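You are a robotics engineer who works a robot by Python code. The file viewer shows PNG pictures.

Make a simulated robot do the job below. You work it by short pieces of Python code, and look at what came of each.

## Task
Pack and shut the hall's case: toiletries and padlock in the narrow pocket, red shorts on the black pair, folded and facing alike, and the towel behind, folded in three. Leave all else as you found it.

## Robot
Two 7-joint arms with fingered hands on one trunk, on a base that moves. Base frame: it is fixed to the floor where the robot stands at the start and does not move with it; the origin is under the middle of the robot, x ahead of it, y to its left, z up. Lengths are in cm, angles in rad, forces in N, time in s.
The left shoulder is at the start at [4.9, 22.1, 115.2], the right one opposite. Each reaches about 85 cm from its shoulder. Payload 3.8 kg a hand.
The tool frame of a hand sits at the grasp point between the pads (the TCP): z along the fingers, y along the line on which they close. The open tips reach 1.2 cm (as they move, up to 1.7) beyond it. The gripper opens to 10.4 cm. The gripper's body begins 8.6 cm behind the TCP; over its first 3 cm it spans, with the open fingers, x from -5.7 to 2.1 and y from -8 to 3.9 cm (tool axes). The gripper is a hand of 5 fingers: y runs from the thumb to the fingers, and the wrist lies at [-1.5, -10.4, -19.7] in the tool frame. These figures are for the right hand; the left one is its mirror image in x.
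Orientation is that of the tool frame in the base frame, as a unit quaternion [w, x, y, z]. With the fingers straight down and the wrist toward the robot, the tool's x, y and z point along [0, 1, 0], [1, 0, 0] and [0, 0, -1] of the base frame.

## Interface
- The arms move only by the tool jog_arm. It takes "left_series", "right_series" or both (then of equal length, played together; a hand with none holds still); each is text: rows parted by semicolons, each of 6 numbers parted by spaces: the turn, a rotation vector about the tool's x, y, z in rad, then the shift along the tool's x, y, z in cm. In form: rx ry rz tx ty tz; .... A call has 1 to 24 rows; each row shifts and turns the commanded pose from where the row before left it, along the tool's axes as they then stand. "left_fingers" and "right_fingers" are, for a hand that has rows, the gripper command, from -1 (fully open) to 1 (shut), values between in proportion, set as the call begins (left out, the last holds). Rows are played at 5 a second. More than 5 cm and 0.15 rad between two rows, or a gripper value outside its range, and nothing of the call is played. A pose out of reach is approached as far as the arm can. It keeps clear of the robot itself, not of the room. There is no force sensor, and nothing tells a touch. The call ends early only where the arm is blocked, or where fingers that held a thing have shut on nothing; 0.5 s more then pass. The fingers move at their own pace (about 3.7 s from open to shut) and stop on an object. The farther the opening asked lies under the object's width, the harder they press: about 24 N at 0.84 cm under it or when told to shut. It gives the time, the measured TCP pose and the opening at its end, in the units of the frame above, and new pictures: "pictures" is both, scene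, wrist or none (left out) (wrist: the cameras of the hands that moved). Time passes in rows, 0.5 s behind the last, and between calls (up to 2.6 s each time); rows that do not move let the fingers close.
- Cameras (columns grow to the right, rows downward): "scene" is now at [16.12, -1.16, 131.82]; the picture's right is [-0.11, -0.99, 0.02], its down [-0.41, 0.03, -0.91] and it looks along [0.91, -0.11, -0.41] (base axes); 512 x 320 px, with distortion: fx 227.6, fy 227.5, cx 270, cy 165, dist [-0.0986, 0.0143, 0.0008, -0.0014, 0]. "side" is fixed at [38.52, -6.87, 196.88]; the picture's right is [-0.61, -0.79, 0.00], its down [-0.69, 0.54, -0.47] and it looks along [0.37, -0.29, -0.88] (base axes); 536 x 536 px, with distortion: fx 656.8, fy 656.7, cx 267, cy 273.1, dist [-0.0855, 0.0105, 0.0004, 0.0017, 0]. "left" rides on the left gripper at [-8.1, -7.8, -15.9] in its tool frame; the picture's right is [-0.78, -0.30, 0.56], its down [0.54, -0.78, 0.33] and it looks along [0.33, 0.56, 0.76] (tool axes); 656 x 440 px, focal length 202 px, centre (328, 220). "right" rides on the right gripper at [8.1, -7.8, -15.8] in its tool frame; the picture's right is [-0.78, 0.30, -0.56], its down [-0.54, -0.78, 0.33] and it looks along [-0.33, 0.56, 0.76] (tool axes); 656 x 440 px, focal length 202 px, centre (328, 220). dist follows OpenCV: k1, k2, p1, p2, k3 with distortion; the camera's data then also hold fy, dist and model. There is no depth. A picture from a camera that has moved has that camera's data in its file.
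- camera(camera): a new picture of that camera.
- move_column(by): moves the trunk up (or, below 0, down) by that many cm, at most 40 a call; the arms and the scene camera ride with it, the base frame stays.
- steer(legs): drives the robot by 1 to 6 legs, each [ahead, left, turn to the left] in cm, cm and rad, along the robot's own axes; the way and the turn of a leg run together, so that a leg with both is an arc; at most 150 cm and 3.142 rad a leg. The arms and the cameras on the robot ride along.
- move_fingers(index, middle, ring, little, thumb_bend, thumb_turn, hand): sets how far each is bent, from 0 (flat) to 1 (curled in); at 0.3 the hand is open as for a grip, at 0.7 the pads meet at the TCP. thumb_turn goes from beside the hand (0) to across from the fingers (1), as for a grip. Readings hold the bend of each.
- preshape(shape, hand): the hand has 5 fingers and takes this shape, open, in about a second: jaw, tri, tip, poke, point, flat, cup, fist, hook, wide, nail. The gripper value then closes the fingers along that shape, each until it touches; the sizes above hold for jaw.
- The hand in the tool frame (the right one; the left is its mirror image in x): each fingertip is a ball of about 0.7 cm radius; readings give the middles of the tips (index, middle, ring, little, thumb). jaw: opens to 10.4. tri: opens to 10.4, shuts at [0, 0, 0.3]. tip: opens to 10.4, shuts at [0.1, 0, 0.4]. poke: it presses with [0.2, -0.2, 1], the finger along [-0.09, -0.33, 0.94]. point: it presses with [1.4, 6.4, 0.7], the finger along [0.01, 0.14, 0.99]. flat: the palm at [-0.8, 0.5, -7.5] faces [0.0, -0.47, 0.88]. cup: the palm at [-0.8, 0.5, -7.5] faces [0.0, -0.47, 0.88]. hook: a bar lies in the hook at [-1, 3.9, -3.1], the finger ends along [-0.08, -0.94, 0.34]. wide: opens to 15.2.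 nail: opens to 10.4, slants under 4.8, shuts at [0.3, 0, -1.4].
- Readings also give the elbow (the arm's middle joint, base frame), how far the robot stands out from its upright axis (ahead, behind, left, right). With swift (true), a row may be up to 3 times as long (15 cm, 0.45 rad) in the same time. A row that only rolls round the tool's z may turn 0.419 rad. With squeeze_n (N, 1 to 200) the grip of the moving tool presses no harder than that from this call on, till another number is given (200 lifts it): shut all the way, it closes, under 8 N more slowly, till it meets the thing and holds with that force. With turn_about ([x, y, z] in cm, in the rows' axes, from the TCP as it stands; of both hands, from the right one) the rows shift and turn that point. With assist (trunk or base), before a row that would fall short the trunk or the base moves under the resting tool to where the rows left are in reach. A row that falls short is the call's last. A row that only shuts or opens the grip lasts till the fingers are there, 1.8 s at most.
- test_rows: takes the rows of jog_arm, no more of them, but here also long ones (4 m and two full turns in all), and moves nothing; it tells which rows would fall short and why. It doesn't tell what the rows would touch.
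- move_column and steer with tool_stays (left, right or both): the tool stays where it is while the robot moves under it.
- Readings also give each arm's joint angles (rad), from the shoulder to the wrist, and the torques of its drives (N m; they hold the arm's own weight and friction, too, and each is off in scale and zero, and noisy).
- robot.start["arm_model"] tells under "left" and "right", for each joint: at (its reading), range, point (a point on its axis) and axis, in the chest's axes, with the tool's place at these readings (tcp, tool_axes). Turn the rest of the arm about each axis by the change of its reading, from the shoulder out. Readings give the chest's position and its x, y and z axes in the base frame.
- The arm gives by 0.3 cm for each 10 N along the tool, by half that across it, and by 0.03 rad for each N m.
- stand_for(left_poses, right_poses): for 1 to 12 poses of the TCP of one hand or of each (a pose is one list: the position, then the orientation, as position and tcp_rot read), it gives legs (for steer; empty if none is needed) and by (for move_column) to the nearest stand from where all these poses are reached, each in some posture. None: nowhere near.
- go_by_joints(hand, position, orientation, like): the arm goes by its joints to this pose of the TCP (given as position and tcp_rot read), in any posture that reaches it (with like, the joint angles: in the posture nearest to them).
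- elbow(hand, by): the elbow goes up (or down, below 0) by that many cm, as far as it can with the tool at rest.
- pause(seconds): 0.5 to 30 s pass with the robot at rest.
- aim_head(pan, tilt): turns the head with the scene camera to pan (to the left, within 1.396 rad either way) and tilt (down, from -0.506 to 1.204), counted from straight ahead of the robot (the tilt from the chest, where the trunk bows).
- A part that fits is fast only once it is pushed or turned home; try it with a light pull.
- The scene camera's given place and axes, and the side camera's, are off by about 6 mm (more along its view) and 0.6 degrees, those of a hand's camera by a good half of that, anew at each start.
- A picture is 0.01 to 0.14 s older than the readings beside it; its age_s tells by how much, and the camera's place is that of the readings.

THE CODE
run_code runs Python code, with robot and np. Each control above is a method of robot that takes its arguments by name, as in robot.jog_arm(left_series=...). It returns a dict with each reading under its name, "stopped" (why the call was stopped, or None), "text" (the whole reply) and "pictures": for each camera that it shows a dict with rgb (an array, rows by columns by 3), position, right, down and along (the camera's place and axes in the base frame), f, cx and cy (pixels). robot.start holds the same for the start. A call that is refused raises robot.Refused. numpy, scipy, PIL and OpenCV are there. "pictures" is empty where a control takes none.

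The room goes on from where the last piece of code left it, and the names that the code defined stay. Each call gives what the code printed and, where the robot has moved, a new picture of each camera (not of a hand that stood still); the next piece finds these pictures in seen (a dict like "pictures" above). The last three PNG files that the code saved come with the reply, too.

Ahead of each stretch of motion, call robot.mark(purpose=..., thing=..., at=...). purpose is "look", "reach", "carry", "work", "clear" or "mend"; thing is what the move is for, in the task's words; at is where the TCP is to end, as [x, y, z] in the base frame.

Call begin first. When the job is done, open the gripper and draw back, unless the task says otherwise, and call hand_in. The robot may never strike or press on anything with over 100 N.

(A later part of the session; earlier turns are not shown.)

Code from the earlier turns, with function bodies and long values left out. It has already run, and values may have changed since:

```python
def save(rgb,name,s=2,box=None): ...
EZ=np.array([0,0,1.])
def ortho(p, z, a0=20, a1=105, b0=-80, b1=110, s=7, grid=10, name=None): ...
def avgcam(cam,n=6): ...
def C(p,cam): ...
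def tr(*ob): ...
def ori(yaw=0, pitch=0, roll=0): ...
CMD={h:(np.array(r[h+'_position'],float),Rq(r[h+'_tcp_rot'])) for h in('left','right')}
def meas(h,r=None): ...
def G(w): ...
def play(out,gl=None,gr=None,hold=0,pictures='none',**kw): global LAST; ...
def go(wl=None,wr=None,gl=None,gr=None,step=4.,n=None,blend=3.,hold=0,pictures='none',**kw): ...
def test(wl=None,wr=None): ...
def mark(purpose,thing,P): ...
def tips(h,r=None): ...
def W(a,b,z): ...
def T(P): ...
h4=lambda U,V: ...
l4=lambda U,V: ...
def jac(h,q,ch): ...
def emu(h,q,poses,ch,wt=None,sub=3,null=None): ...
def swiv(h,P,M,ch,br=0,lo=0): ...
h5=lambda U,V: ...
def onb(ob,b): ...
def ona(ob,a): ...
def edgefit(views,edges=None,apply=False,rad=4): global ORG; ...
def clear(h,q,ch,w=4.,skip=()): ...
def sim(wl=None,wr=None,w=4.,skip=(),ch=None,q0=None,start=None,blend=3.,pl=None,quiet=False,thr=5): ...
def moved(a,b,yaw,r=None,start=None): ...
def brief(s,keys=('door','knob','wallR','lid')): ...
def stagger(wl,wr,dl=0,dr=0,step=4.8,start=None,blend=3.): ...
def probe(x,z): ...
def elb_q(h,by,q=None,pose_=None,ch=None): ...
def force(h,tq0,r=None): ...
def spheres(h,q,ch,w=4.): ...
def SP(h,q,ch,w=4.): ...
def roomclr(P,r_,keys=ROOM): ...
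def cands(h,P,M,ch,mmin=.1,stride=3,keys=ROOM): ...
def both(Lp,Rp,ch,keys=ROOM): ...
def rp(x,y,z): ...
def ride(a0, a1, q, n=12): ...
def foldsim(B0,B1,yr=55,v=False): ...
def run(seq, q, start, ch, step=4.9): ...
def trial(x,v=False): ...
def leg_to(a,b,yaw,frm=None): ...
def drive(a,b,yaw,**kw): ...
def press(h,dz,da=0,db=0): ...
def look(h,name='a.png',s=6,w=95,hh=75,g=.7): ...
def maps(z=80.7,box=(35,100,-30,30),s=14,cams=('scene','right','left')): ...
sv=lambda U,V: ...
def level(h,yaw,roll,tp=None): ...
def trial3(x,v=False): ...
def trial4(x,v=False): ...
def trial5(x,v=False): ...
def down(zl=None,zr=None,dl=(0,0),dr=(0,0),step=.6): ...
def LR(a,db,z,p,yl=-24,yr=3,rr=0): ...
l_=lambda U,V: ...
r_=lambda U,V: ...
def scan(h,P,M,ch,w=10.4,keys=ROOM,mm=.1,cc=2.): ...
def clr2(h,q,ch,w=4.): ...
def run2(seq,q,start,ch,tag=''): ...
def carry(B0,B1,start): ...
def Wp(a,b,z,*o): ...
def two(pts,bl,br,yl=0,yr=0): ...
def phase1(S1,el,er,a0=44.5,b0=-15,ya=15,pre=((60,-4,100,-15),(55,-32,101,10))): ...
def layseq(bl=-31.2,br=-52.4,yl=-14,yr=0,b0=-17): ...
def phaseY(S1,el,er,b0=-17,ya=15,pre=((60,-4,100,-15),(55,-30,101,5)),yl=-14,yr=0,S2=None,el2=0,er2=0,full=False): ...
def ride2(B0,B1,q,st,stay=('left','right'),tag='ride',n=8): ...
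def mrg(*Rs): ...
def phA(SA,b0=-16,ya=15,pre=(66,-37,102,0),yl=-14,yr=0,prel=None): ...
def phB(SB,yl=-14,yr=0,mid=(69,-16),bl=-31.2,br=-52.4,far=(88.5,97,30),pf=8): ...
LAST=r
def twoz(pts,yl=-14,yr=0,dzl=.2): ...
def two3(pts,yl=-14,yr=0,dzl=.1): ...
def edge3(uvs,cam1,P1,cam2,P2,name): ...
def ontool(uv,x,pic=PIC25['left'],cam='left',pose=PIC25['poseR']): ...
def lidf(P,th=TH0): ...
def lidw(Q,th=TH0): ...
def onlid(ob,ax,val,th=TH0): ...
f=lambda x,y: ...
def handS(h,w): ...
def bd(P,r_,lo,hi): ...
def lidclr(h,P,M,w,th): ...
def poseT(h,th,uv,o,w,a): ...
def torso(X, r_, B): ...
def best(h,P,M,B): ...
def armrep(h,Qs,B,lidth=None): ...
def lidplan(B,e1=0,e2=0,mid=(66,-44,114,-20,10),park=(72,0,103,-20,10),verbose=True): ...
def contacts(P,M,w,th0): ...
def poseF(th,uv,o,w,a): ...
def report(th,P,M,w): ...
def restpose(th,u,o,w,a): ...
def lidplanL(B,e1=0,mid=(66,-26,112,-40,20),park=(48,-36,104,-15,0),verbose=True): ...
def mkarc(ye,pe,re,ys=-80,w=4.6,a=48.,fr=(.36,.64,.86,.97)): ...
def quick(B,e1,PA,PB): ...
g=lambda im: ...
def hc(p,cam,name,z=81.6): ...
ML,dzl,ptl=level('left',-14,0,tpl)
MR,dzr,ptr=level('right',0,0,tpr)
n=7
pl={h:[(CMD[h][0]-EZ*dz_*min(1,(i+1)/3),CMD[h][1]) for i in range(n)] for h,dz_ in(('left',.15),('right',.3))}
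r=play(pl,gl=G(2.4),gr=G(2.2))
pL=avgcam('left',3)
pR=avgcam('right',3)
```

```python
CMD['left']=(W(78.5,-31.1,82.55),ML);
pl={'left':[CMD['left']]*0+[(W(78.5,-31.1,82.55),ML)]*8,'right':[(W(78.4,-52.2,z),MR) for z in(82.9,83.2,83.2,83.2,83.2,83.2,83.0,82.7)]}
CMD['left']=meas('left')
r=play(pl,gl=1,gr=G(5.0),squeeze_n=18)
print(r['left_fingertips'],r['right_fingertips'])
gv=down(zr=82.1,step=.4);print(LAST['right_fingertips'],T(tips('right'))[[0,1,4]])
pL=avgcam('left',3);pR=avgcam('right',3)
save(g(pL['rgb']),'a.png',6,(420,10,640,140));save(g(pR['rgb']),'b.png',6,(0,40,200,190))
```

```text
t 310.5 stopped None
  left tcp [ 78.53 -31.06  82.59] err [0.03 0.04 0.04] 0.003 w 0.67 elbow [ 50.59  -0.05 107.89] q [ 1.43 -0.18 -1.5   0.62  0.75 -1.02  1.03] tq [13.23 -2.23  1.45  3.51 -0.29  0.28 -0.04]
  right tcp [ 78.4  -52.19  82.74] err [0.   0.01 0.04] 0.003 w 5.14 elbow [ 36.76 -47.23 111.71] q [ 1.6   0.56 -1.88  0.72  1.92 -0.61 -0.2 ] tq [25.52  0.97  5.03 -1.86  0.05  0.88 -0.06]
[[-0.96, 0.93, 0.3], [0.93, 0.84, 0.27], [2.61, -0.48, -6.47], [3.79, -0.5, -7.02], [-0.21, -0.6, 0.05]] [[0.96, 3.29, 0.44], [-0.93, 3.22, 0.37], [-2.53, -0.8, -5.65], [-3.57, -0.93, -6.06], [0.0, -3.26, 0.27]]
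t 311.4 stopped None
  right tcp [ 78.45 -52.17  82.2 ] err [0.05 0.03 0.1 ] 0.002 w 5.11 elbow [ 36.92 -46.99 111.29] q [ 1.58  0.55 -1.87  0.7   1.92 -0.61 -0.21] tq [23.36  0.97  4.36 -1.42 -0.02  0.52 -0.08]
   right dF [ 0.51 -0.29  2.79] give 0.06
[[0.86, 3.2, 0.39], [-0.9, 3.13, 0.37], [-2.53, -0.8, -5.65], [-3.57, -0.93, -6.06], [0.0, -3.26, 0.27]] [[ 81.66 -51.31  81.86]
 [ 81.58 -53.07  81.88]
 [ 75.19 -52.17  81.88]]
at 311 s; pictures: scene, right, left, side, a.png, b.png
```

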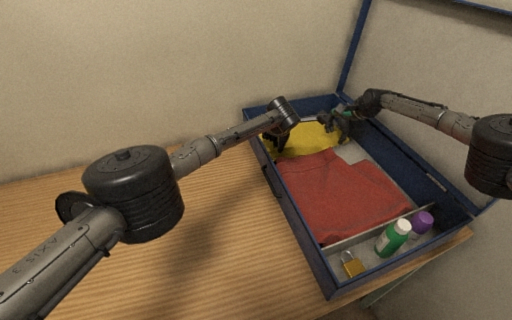

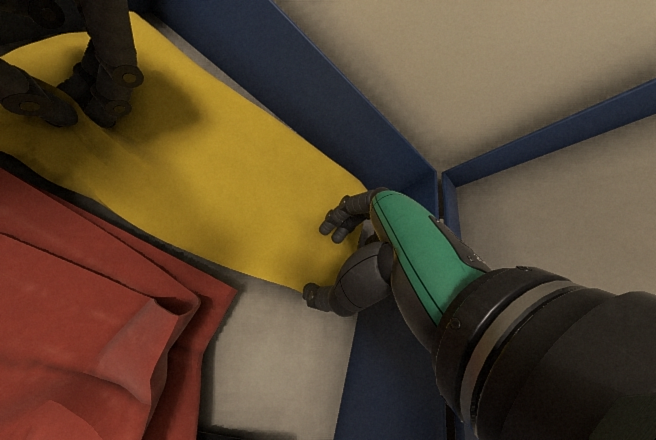

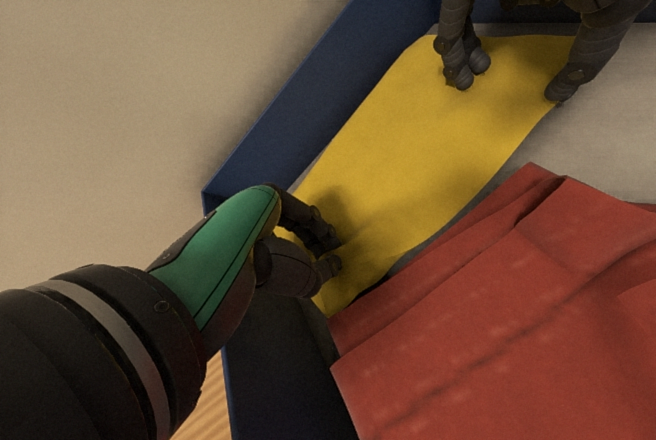

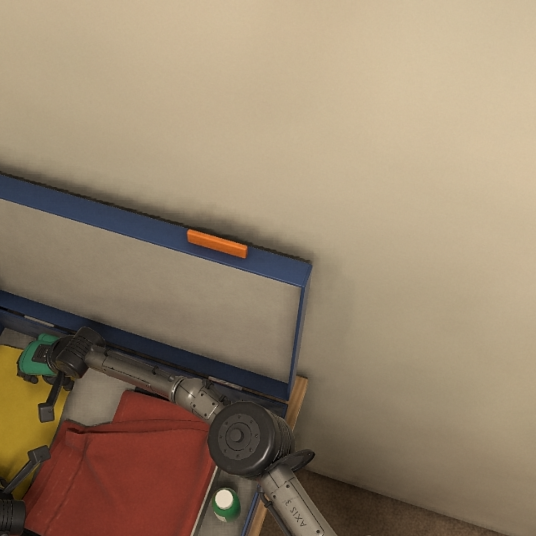

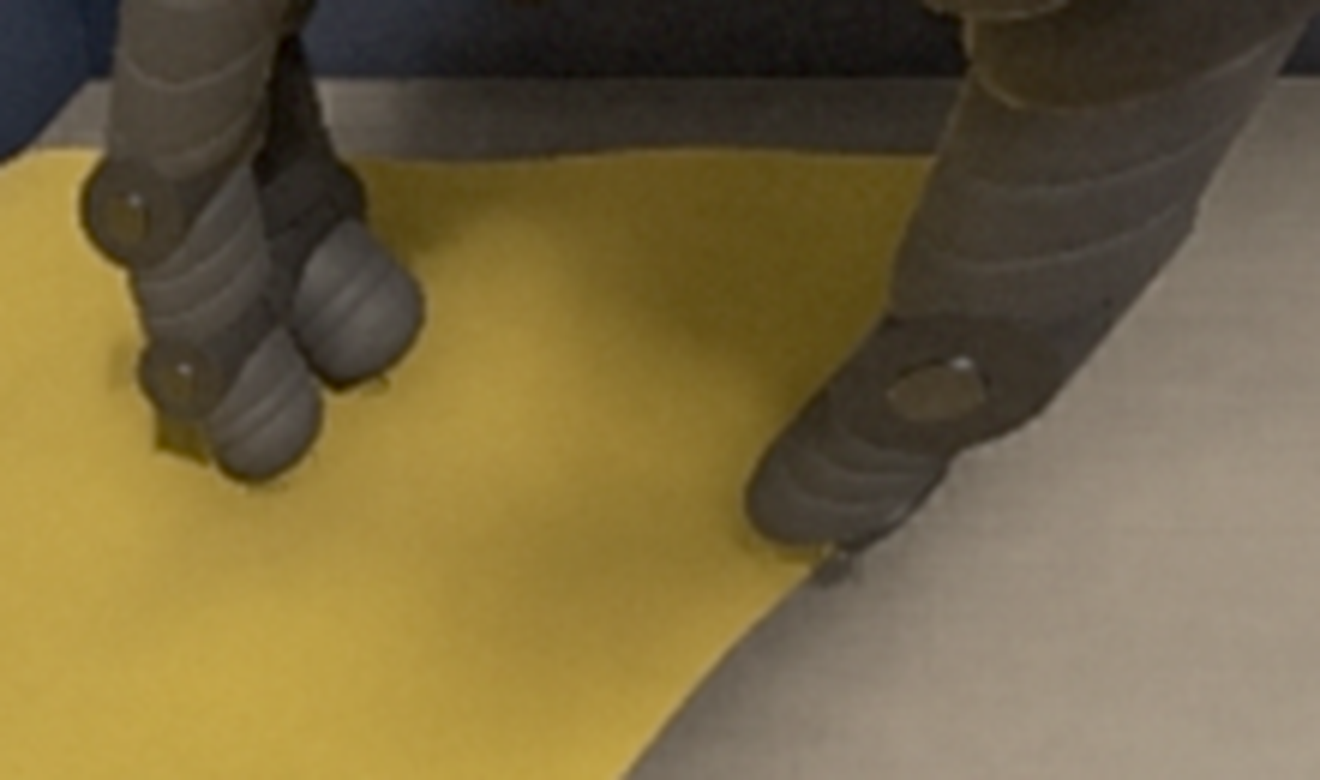

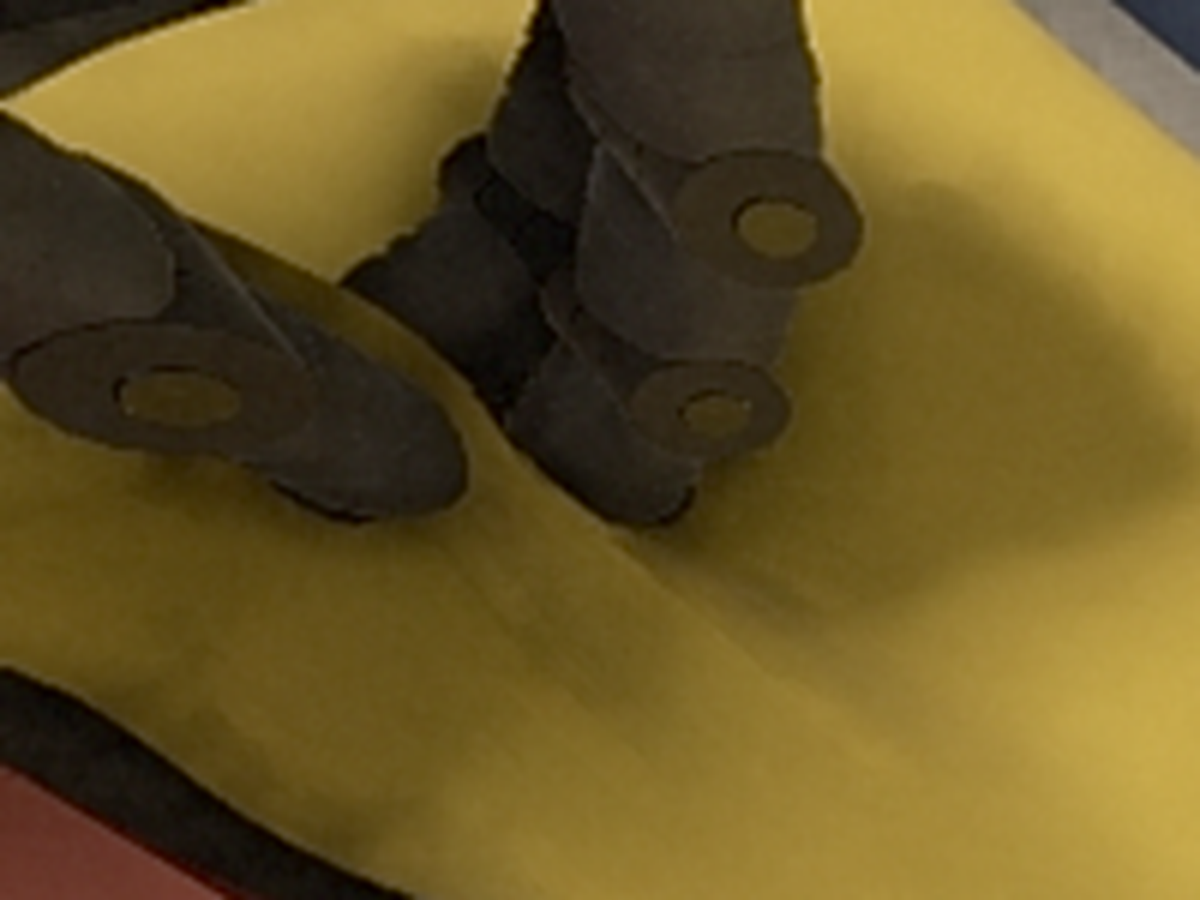

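```python
MR2=ori(0,ptr+1.2)
r=play({'right':[(W(78.7,-52.2,82.6),MR2),(W(79.2,-52.2,82.6),MR2),(W(79.3,-52.2,82.25),MR2),(W(79.3,-52.2,82.02),MR2)]})
print(r['left_fingertips'],r['right_fingertips'])
n=11
r=play({'right':[(CMD['right'][0]-EZ*.08*min(1,(i+1)/6),MR2) for i in range(n)]},gr=1,squeeze_n=18)
print(r['left_fingertips'],r['right_fingertips'],r['left_grip_width'])
pL=avgcam('left',3);pR=avgcam('right',3)
save(g(pL['rgb']),'a.png',2.8,(240,0,656,380));save(g(pR['rgb']),'b.png',2.8,(0,0,420,380))
```

```text
t 312.6 stopped None
  right tcp [ 79.36 -52.12  82.13] err [0.06 0.08 0.11] 0.005 w 5.04 elbow [ 37.41 -46.23 110.69] q [ 1.56  0.52 -1.83  0.64  1.94 -0.59 -0.26] tq [24.19  0.81  4.31 -1.34  0.08  0.76 -0.08]
[[-0.85, 1.04, 0.37], [0.93, 0.84, 0.27], [2.61, -0.48, -6.47], [3.79, -0.5, -7.02], [-0.24, -0.6, 0.07]] [[0.93, 3.09, 0.4], [-0.9, 3.13, 0.37], [-2.53, -0.8, -5.65], [-3.57, -0.93, -6.06], [0.0, -3.26, 0.27]]
t 317.3 stopped None
  right tcp [ 79.35 -52.18  82.28] err [0.05 0.02 0.34] 0.005 w 0.0 elbow [ 37.47 -46.13 110.69] q [ 1.56  0.52 -1.83  0.64  1.94 -0.6  -0.26] tq [20.14  0.69  3.46 -1.61 -0.12  0.17 -0.17]
[[-0.85, 1.04, 0.37], [0.93, 0.84, 0.27], [2.61, -0.48, -6.47], [3.79, -0.5, -7.02], [-0.24, -0.6, 0.07]] [[0.69, -0.4, 0.21], [-0.91, 0.01, 0.35], [-2.49, -0.42, -6.63], [-3.71, -0.61, -7.01], [-0.16, -1.76, 0.33]] 0.58
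at 317 s; pictures: scene, right, side, a.png, b.png
```

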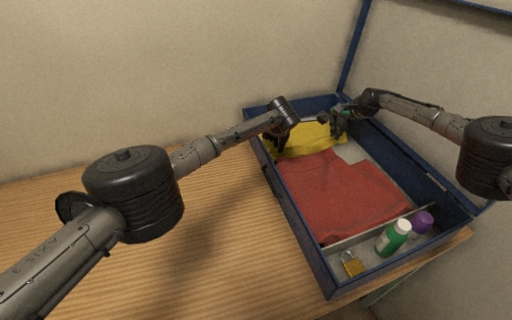

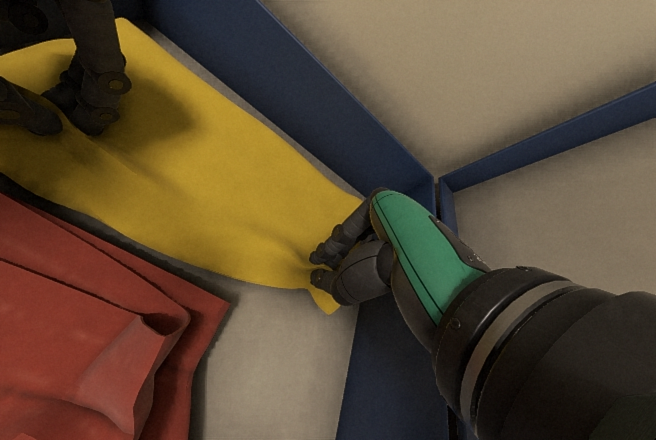

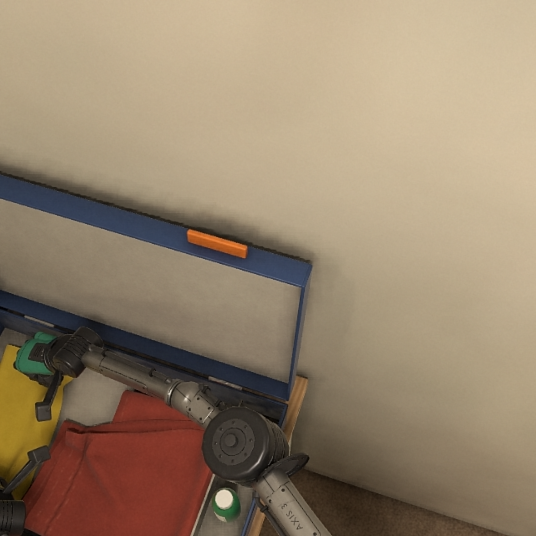

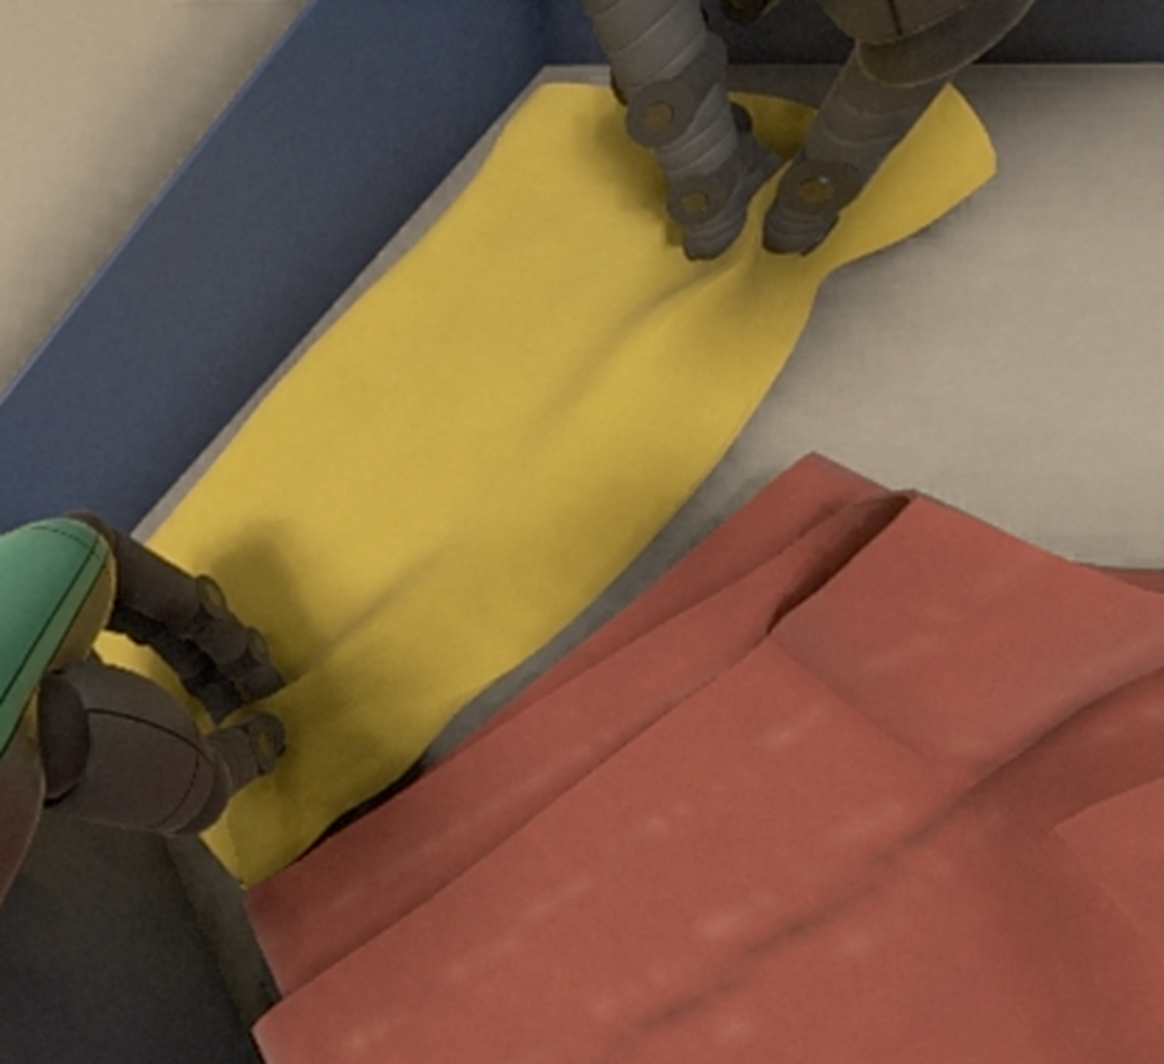

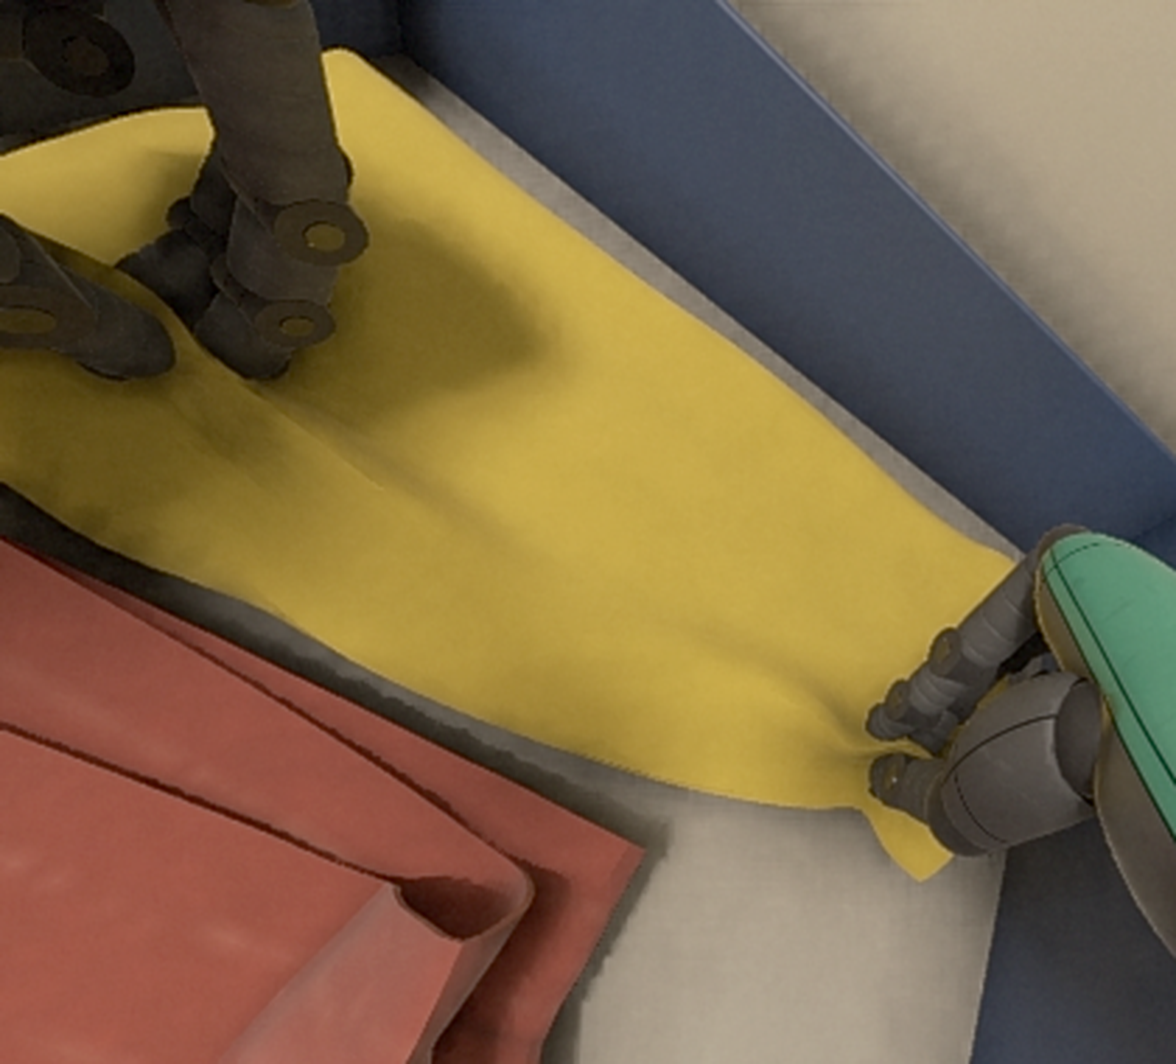

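```python
wl=[Wp(78.8,-31.1,84.5,-14,3),Wp(80.5,-31.0,89,-14,18)];wr=[Wp(79.6,-52.2,84.3,0,4),Wp(81.2,-52.2,88.9,0,18)]
s_=sim(wl,wr,w=0,thr=2)
r=go(wl,wr,step=1.5)
print(r['left_fingertips'],r['right_fingertips'])
pL=avgcam('left',3);pR=avgcam('right',3);p1=avgcam('scene',3)
save(g(pL['rgb']),'a.png',2.6,(220,0,656,440));save(g(pR['rgb']),'b.png',2.6,(0,0,440,440));save(g(p1['rgb']),'c.png',7,(230,70,390,190))
```

```text
left n 4 margin 0.27 j2@0 end q [ 1.5  -0.01 -1.6   1.    0.47 -1.06  1.36] elbow [ 53.12   4.54 109.33] {'caseL': (1.2, 'curl', 0)}
right n 4 margin 0.48 j4@0 end q [ 1.67  0.71 -1.9   0.98  1.8  -0.31 -0.05] elbow [ 33.75 -50.28 113.68] {'caseR': (1.4, 'curl', 0), 'lid': (0.6, 'wr', 0)}
arm-arm (1.8, 'cam', 'cam', 0)
t 319.3 stopped None
  left tcp [ 80.5  -30.94  88.97] err [-0.    0.06 -0.03] 0.001 w 0.55 elbow [ 53.2    4.7  109.01] q [ 1.48 -0.   -1.57  1.01  0.45 -1.07  1.35] tq [13.96 -1.37  3.32  2.63 -0.83  0.2  -0.06]
  right tcp [ 81.2  -52.22  89.  ] err [ 0.   -0.02  0.1 ] 0.005 w 0.0 elbow [ 33.71 -50.46 113.91] q [ 1.69  0.72 -1.92  0.99  1.78 -0.3  -0.02] tq [23.63  0.28  6.5  -2.38  0.09  1.15 -0.13]
[[-0.93, 0.96, 0.4], [0.93, 0.84, 0.27], [2.61, -0.48, -6.47], [3.79, -0.5, -7.02], [-0.2, -0.44, 0.11]] [[0.89, -0.28, 0.17], [-1.06, 0.06, 0.24], [-2.49, -0.42, -6.63], [-3.71, -0.61, -7.01], [-0.2, -1.59, 0.31]]
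at 320 s; pictures: scene, right, left, side, a.png, b.png, c.png
```

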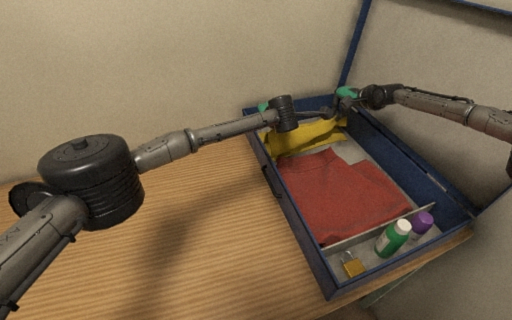

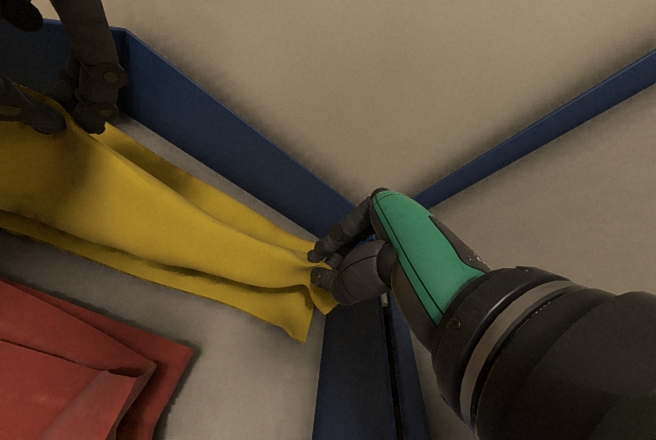

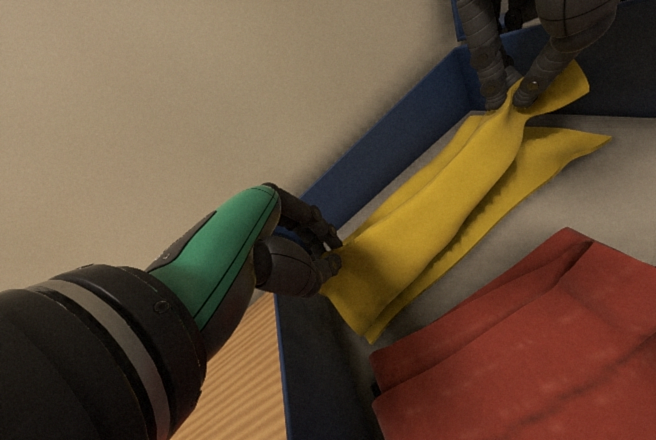

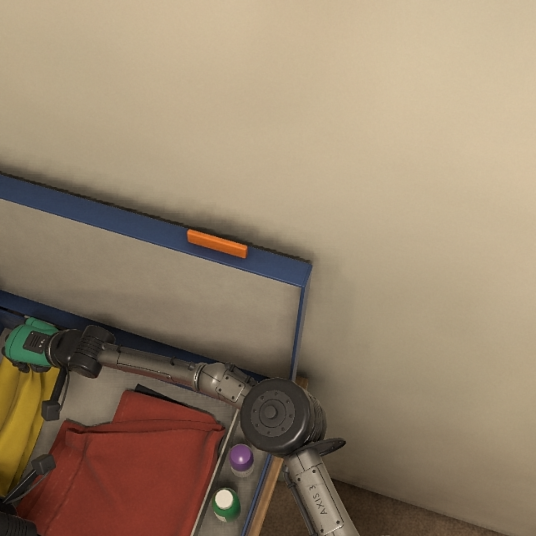

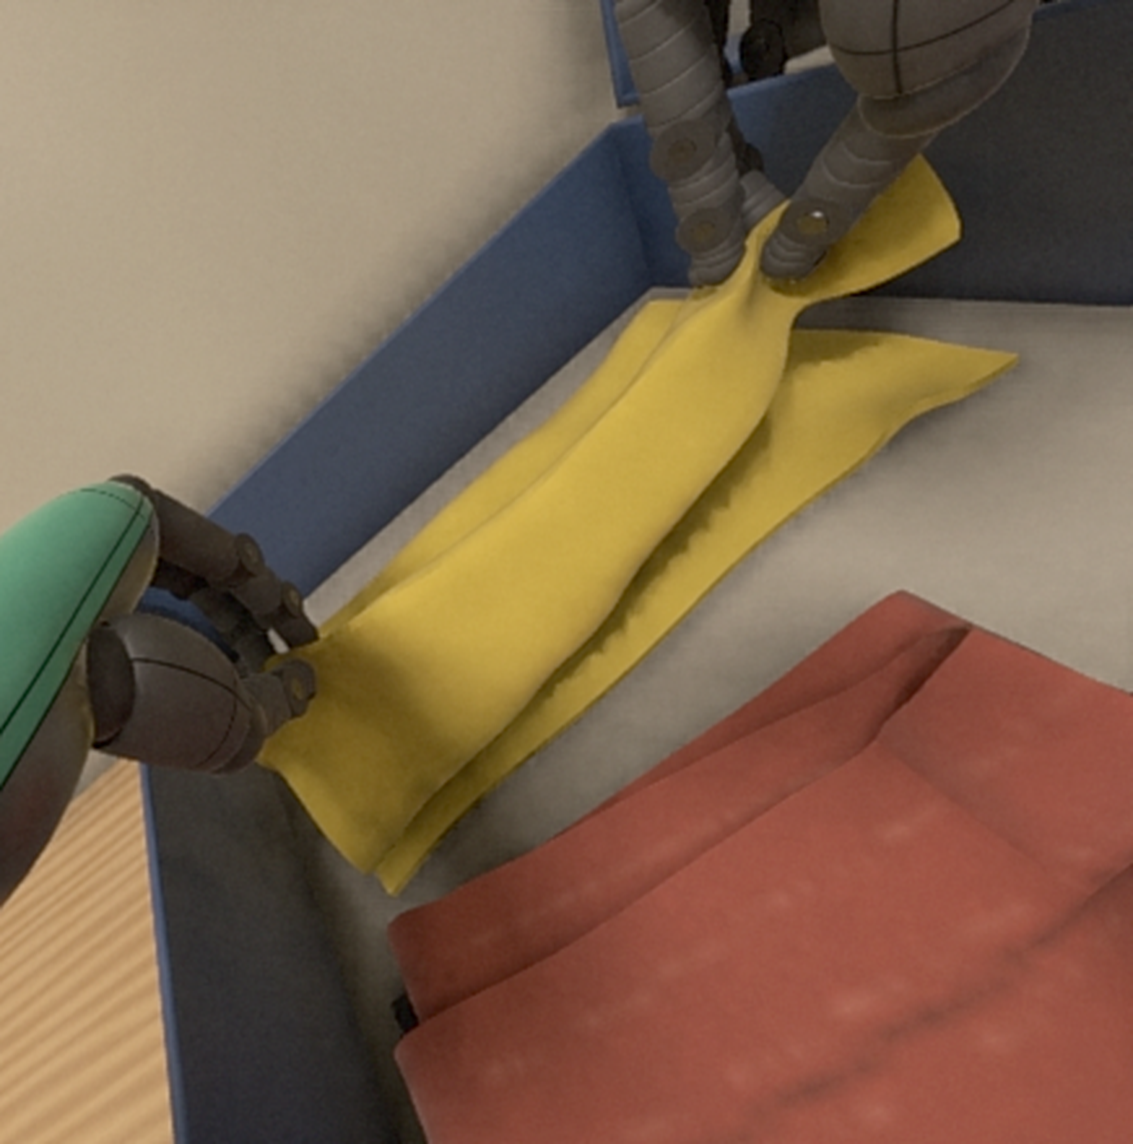

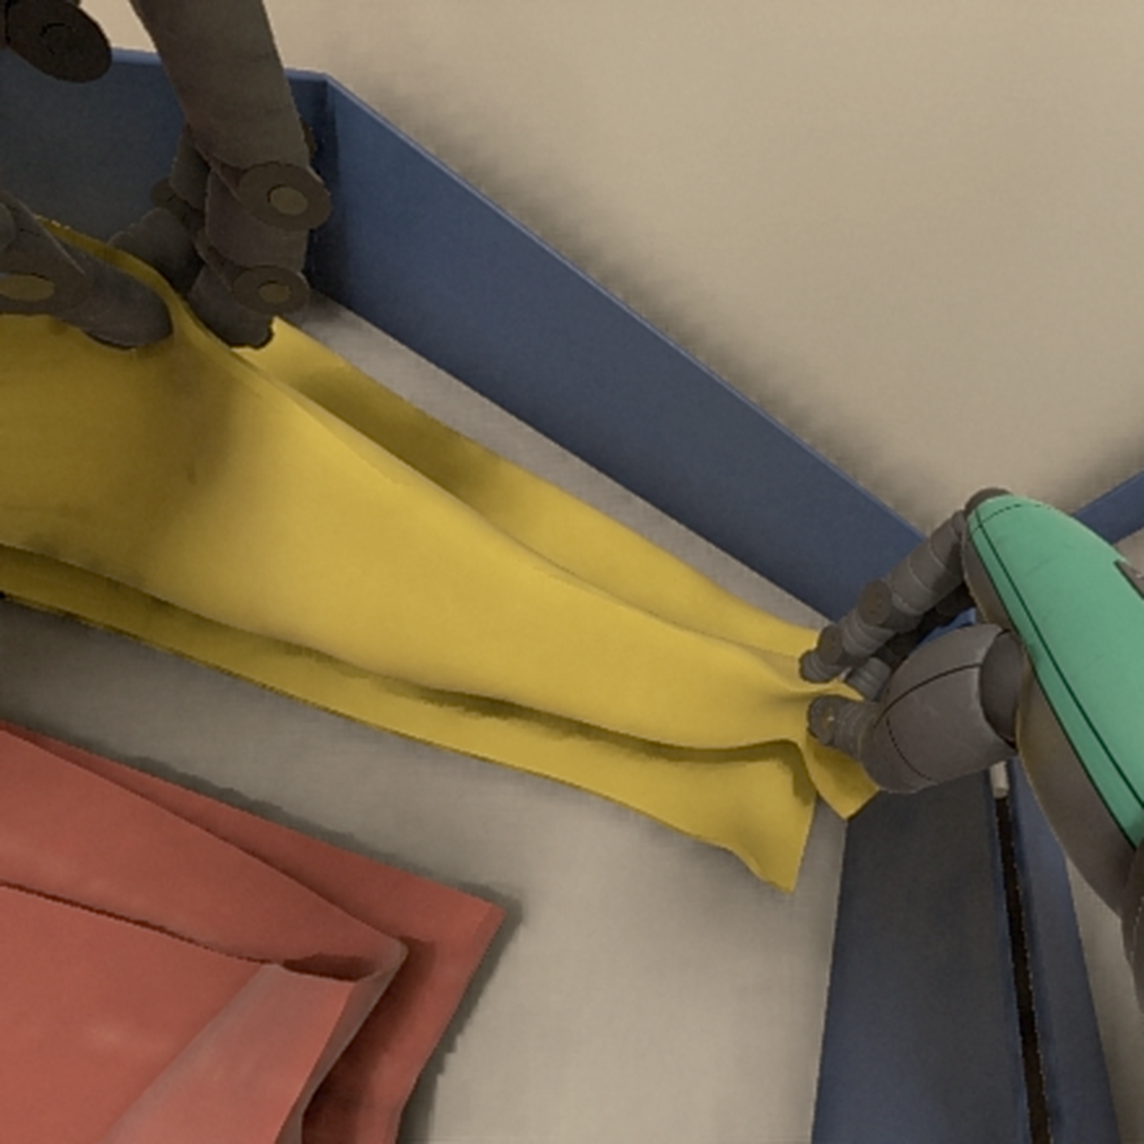

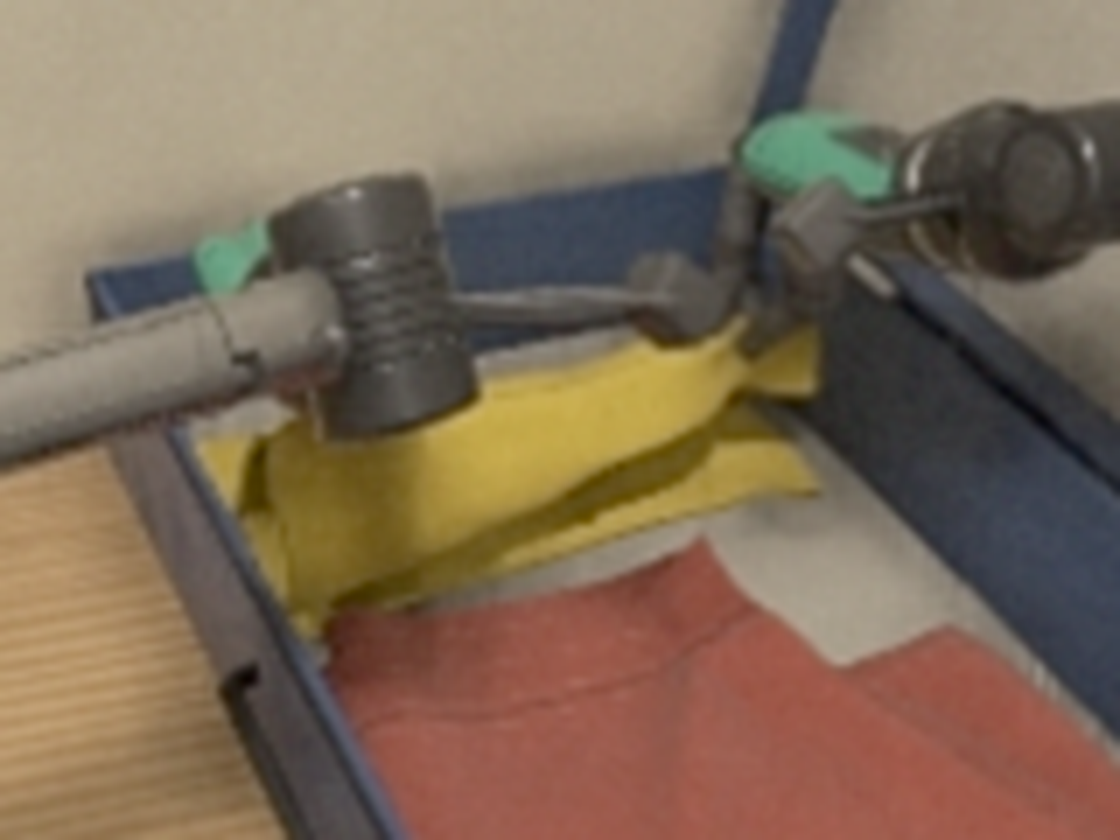

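```python
wl=[Wp(83.5,-30.9,93.8,-14,32),Wp(88.3,-30.8,97.0,-14,46)];wr=[Wp(84,-52.1,93.5,0,32),Wp(88.6,-52.0,96.3,0,46)]
s_=sim(wl,wr,w=0,thr=2);test(wl,wr)
r=go(wl,wr,step=1.6)
print(r['left_fingertips'],r['right_fingertips'])
pL=avgcam('left',3);pR=avgcam('right',3);p1=avgcam('scene',3)
save(g(pL['rgb']),'a.png',3.2,(290,70,656,440));save(g(pR['rgb']),'b.png',3.2,(0,70,370,440));save(g(p1['rgb']),'c.png',7,(230,60,390,190))
```

```text
left n 6 margin 0.40 j2@5 end q [ 1.52 -0.   -1.68  0.92 -0.07 -0.94  1.72] elbow [ 53.34   4.64 109.81] {}
right n 6 margin 0.54 j4@5 end q [ 1.22  0.53 -0.89  0.79  1.93 -0.17 -0.95] elbow [ 35.07 -46.48 104.75] {'lid': (1.0, 'wr', 3)}
arm-arm (2.8, 'cam', 'cam', 0)
every row is in reach
left fingertips at the last pose, as now bent (base frame): [[91.6, 23.5, 97.4], [90.8, 25.1, 97.3], [84.8, 24.8, 101.2], [84.0, 25.6, 101.5], [90.2, 23.7, 96.5]]
right fingertips at the last pose, as now bent (base frame): [[102.0, 7.3, 96.0], [103.3, 5.8, 96.1], [99.8, 1.7, 100.6], [100.1, 0.5, 100.8], [101.9, 5.9, 95.0]]
t 322.0 stopped None
  left tcp [ 88.27 -30.8   96.91] err [-0.03 -0.   -0.09] 0.003 w 0.53 elbow [ 53.3    4.72 109.91] q [ 1.53  0.   -1.69  0.92 -0.07 -0.94  1.74] tq [14.16 -1.3   2.9   0.84 -1.14 -0.23 -0.02]
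  right tcp [ 88.58 -52.06  96.29] err [-0.02 -0.06 -0.01] 0.007 w 0.0 elbow [ 35.02 -46.39 104.6 ] q [ 1.21  0.53 -0.88  0.79  1.93 -0.18 -0.96] tq [24.8   4.02  4.99  4.75  0.12  0.93 -0.07]
[[-0.93, 0.96, 0.4], [0.93, 0.84, 0.27], [2.61, -0.48, -6.47], [3.79, -0.5, -7.02], [-0.2, -0.44, 0.11]] [[0.98, -0.19, 0.33], [-1.09, 0.06, 0.41], [-2.49, -0.42, -6.63], [-3.71, -0.61, -7.01], [-0.09, -1.55, 0.24]]
at 322 s; pictures: scene, right, left, side, a.png, b.png, c.png
```

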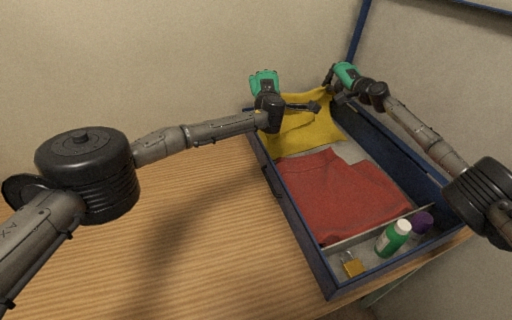

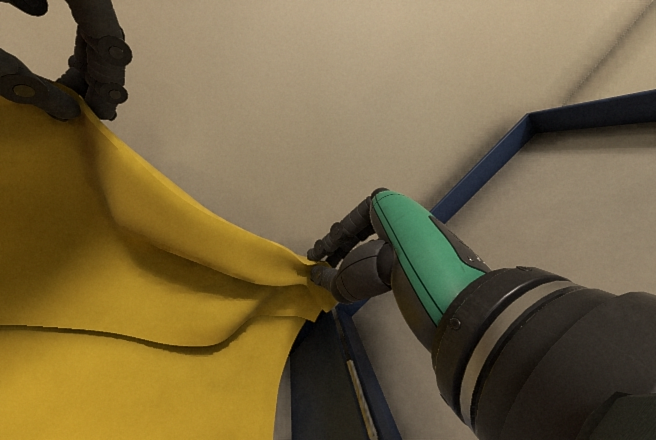

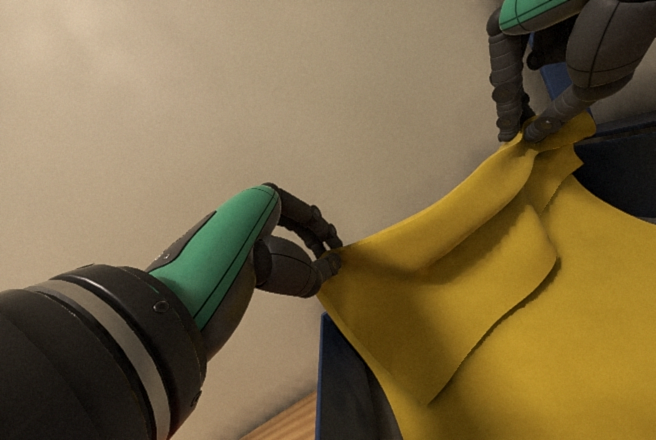

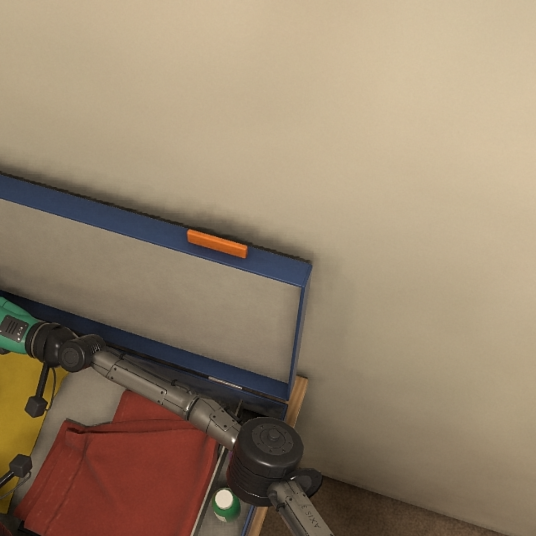

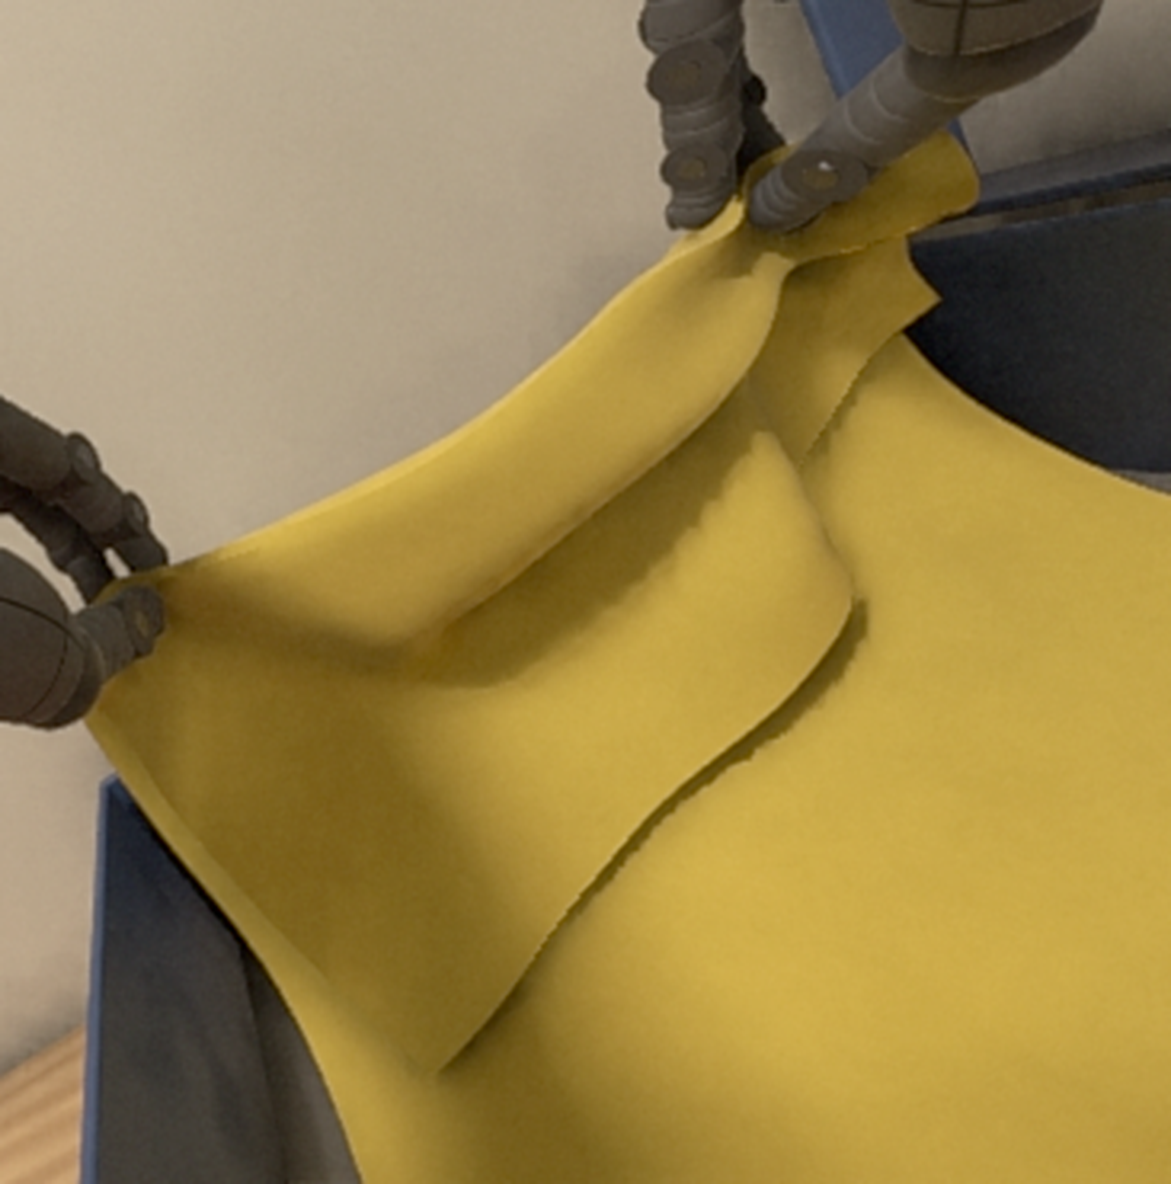

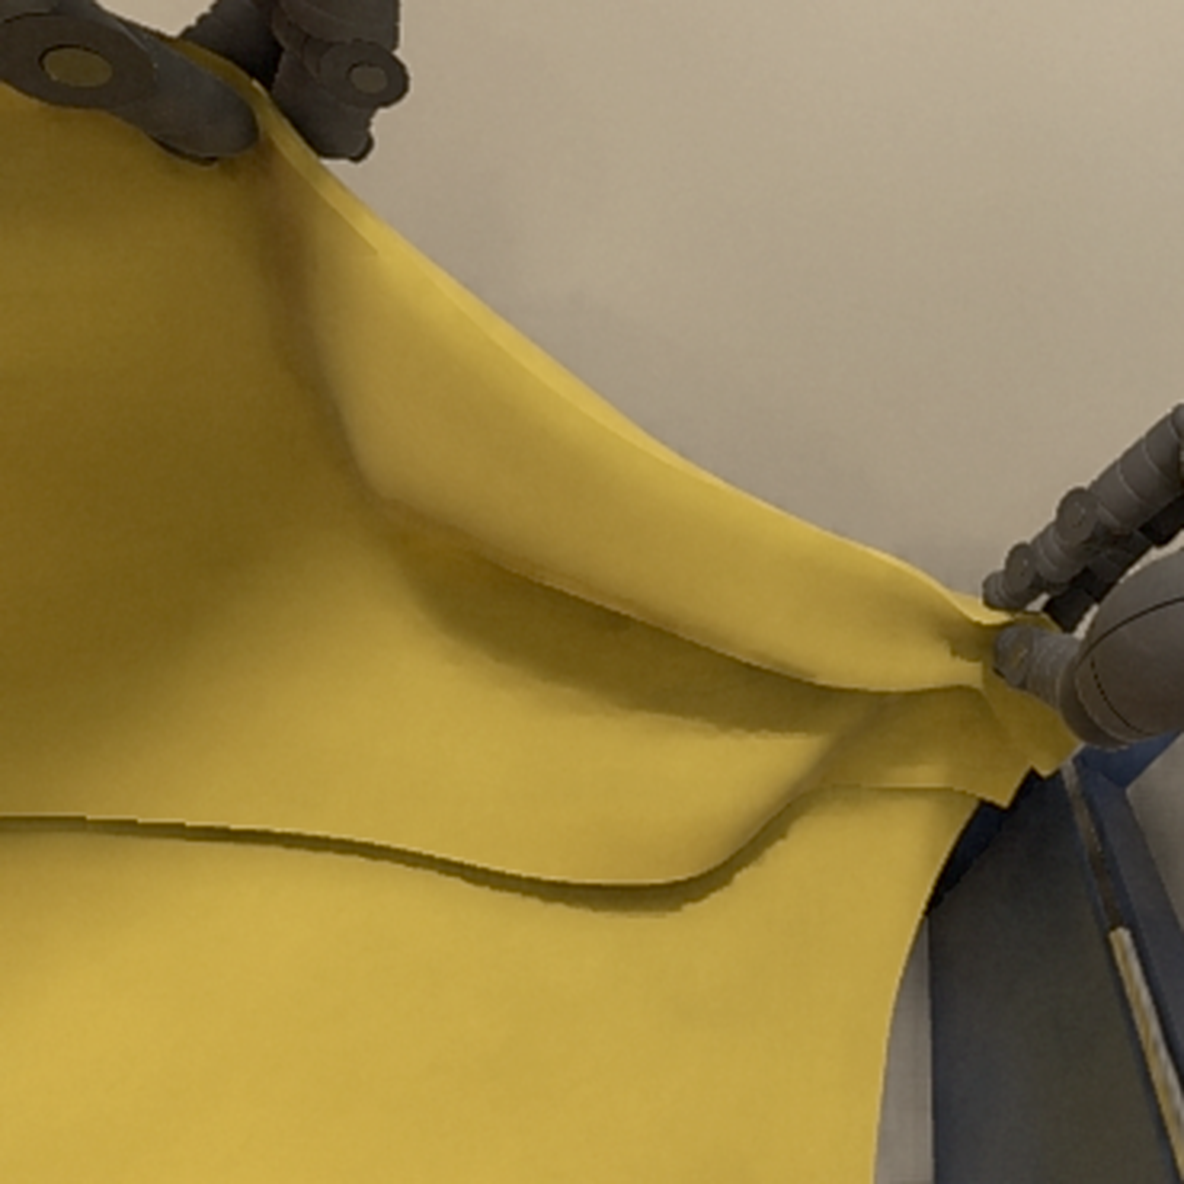

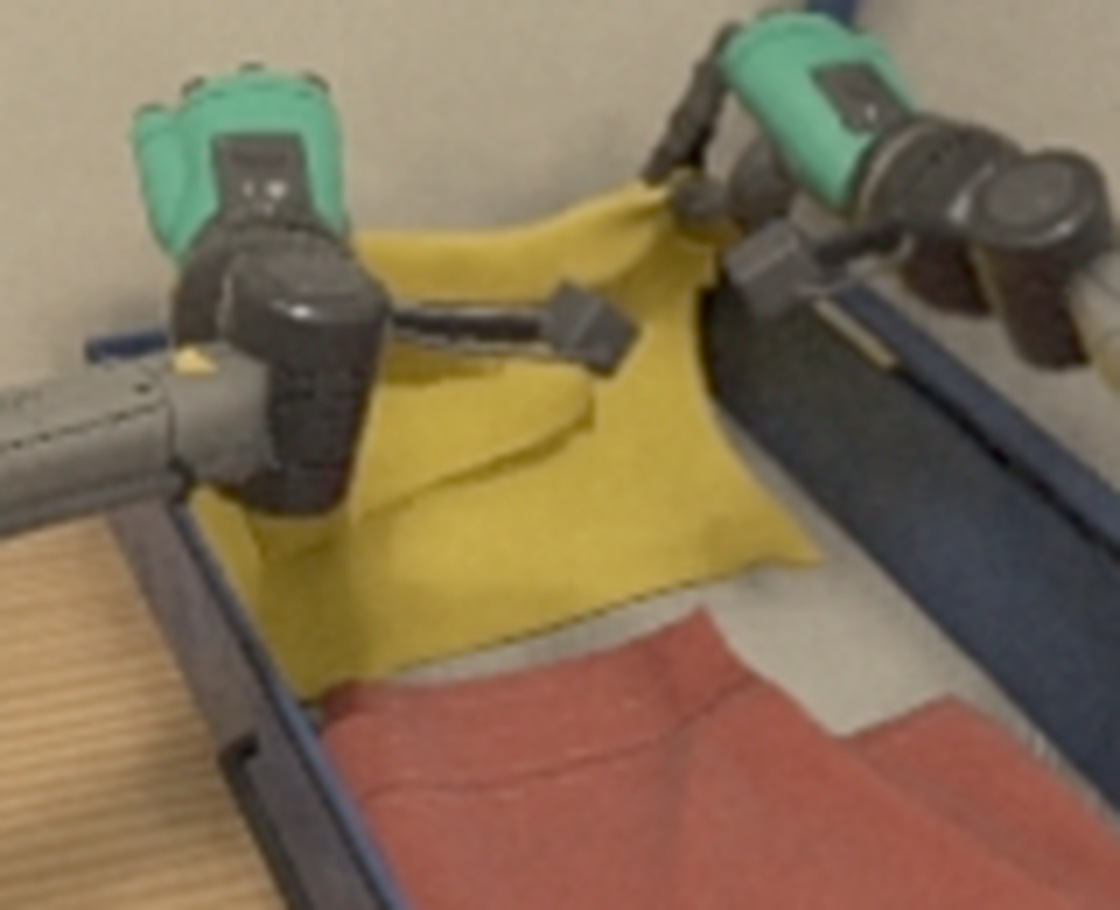

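```python
for nm,obs in {'flapL':[('scene',p1,(267.4,139.5)),('left',pL,(427,405))],'flapR':[('left',pL,(583.5,163)),('right',pR,(314.5,321.5))],'bulge':[('left',pL,(556,258)),('scene',p1,(314,118.5))],'stubR':[('left',pL,(595.5,133)),('right',pR,(327,312))]}.items():
    print(nm,tr(*obs)[:2])
ps=avgcam('side',3)
ortho(C(p1,'scene'),81.1,65,100,-62,-22,s=22,grid=5,name='a.png');ortho(C(ps,'side'),81.1,65,100,-62,-22,s=22,grid=5,name='b.png');ortho(C(pL,'left'),82,70,100,-62,-22,s=22,grid=5,name='c.png')
```

```text
flapL (array([ 85.8 , -30.2 ,  80.68]), [0.13, 0.13])
flapR (array([ 91.05, -57.29,  88.33]), [0.29, 0.29])
bulge (array([ 88.91, -49.03,  83.23]), [0.27, 0.27])
stubR (array([ 87.43, -55.28,  92.31]), [0.25, 0.25])
at 322 s; pictures: a.png, b.png, c.png
```

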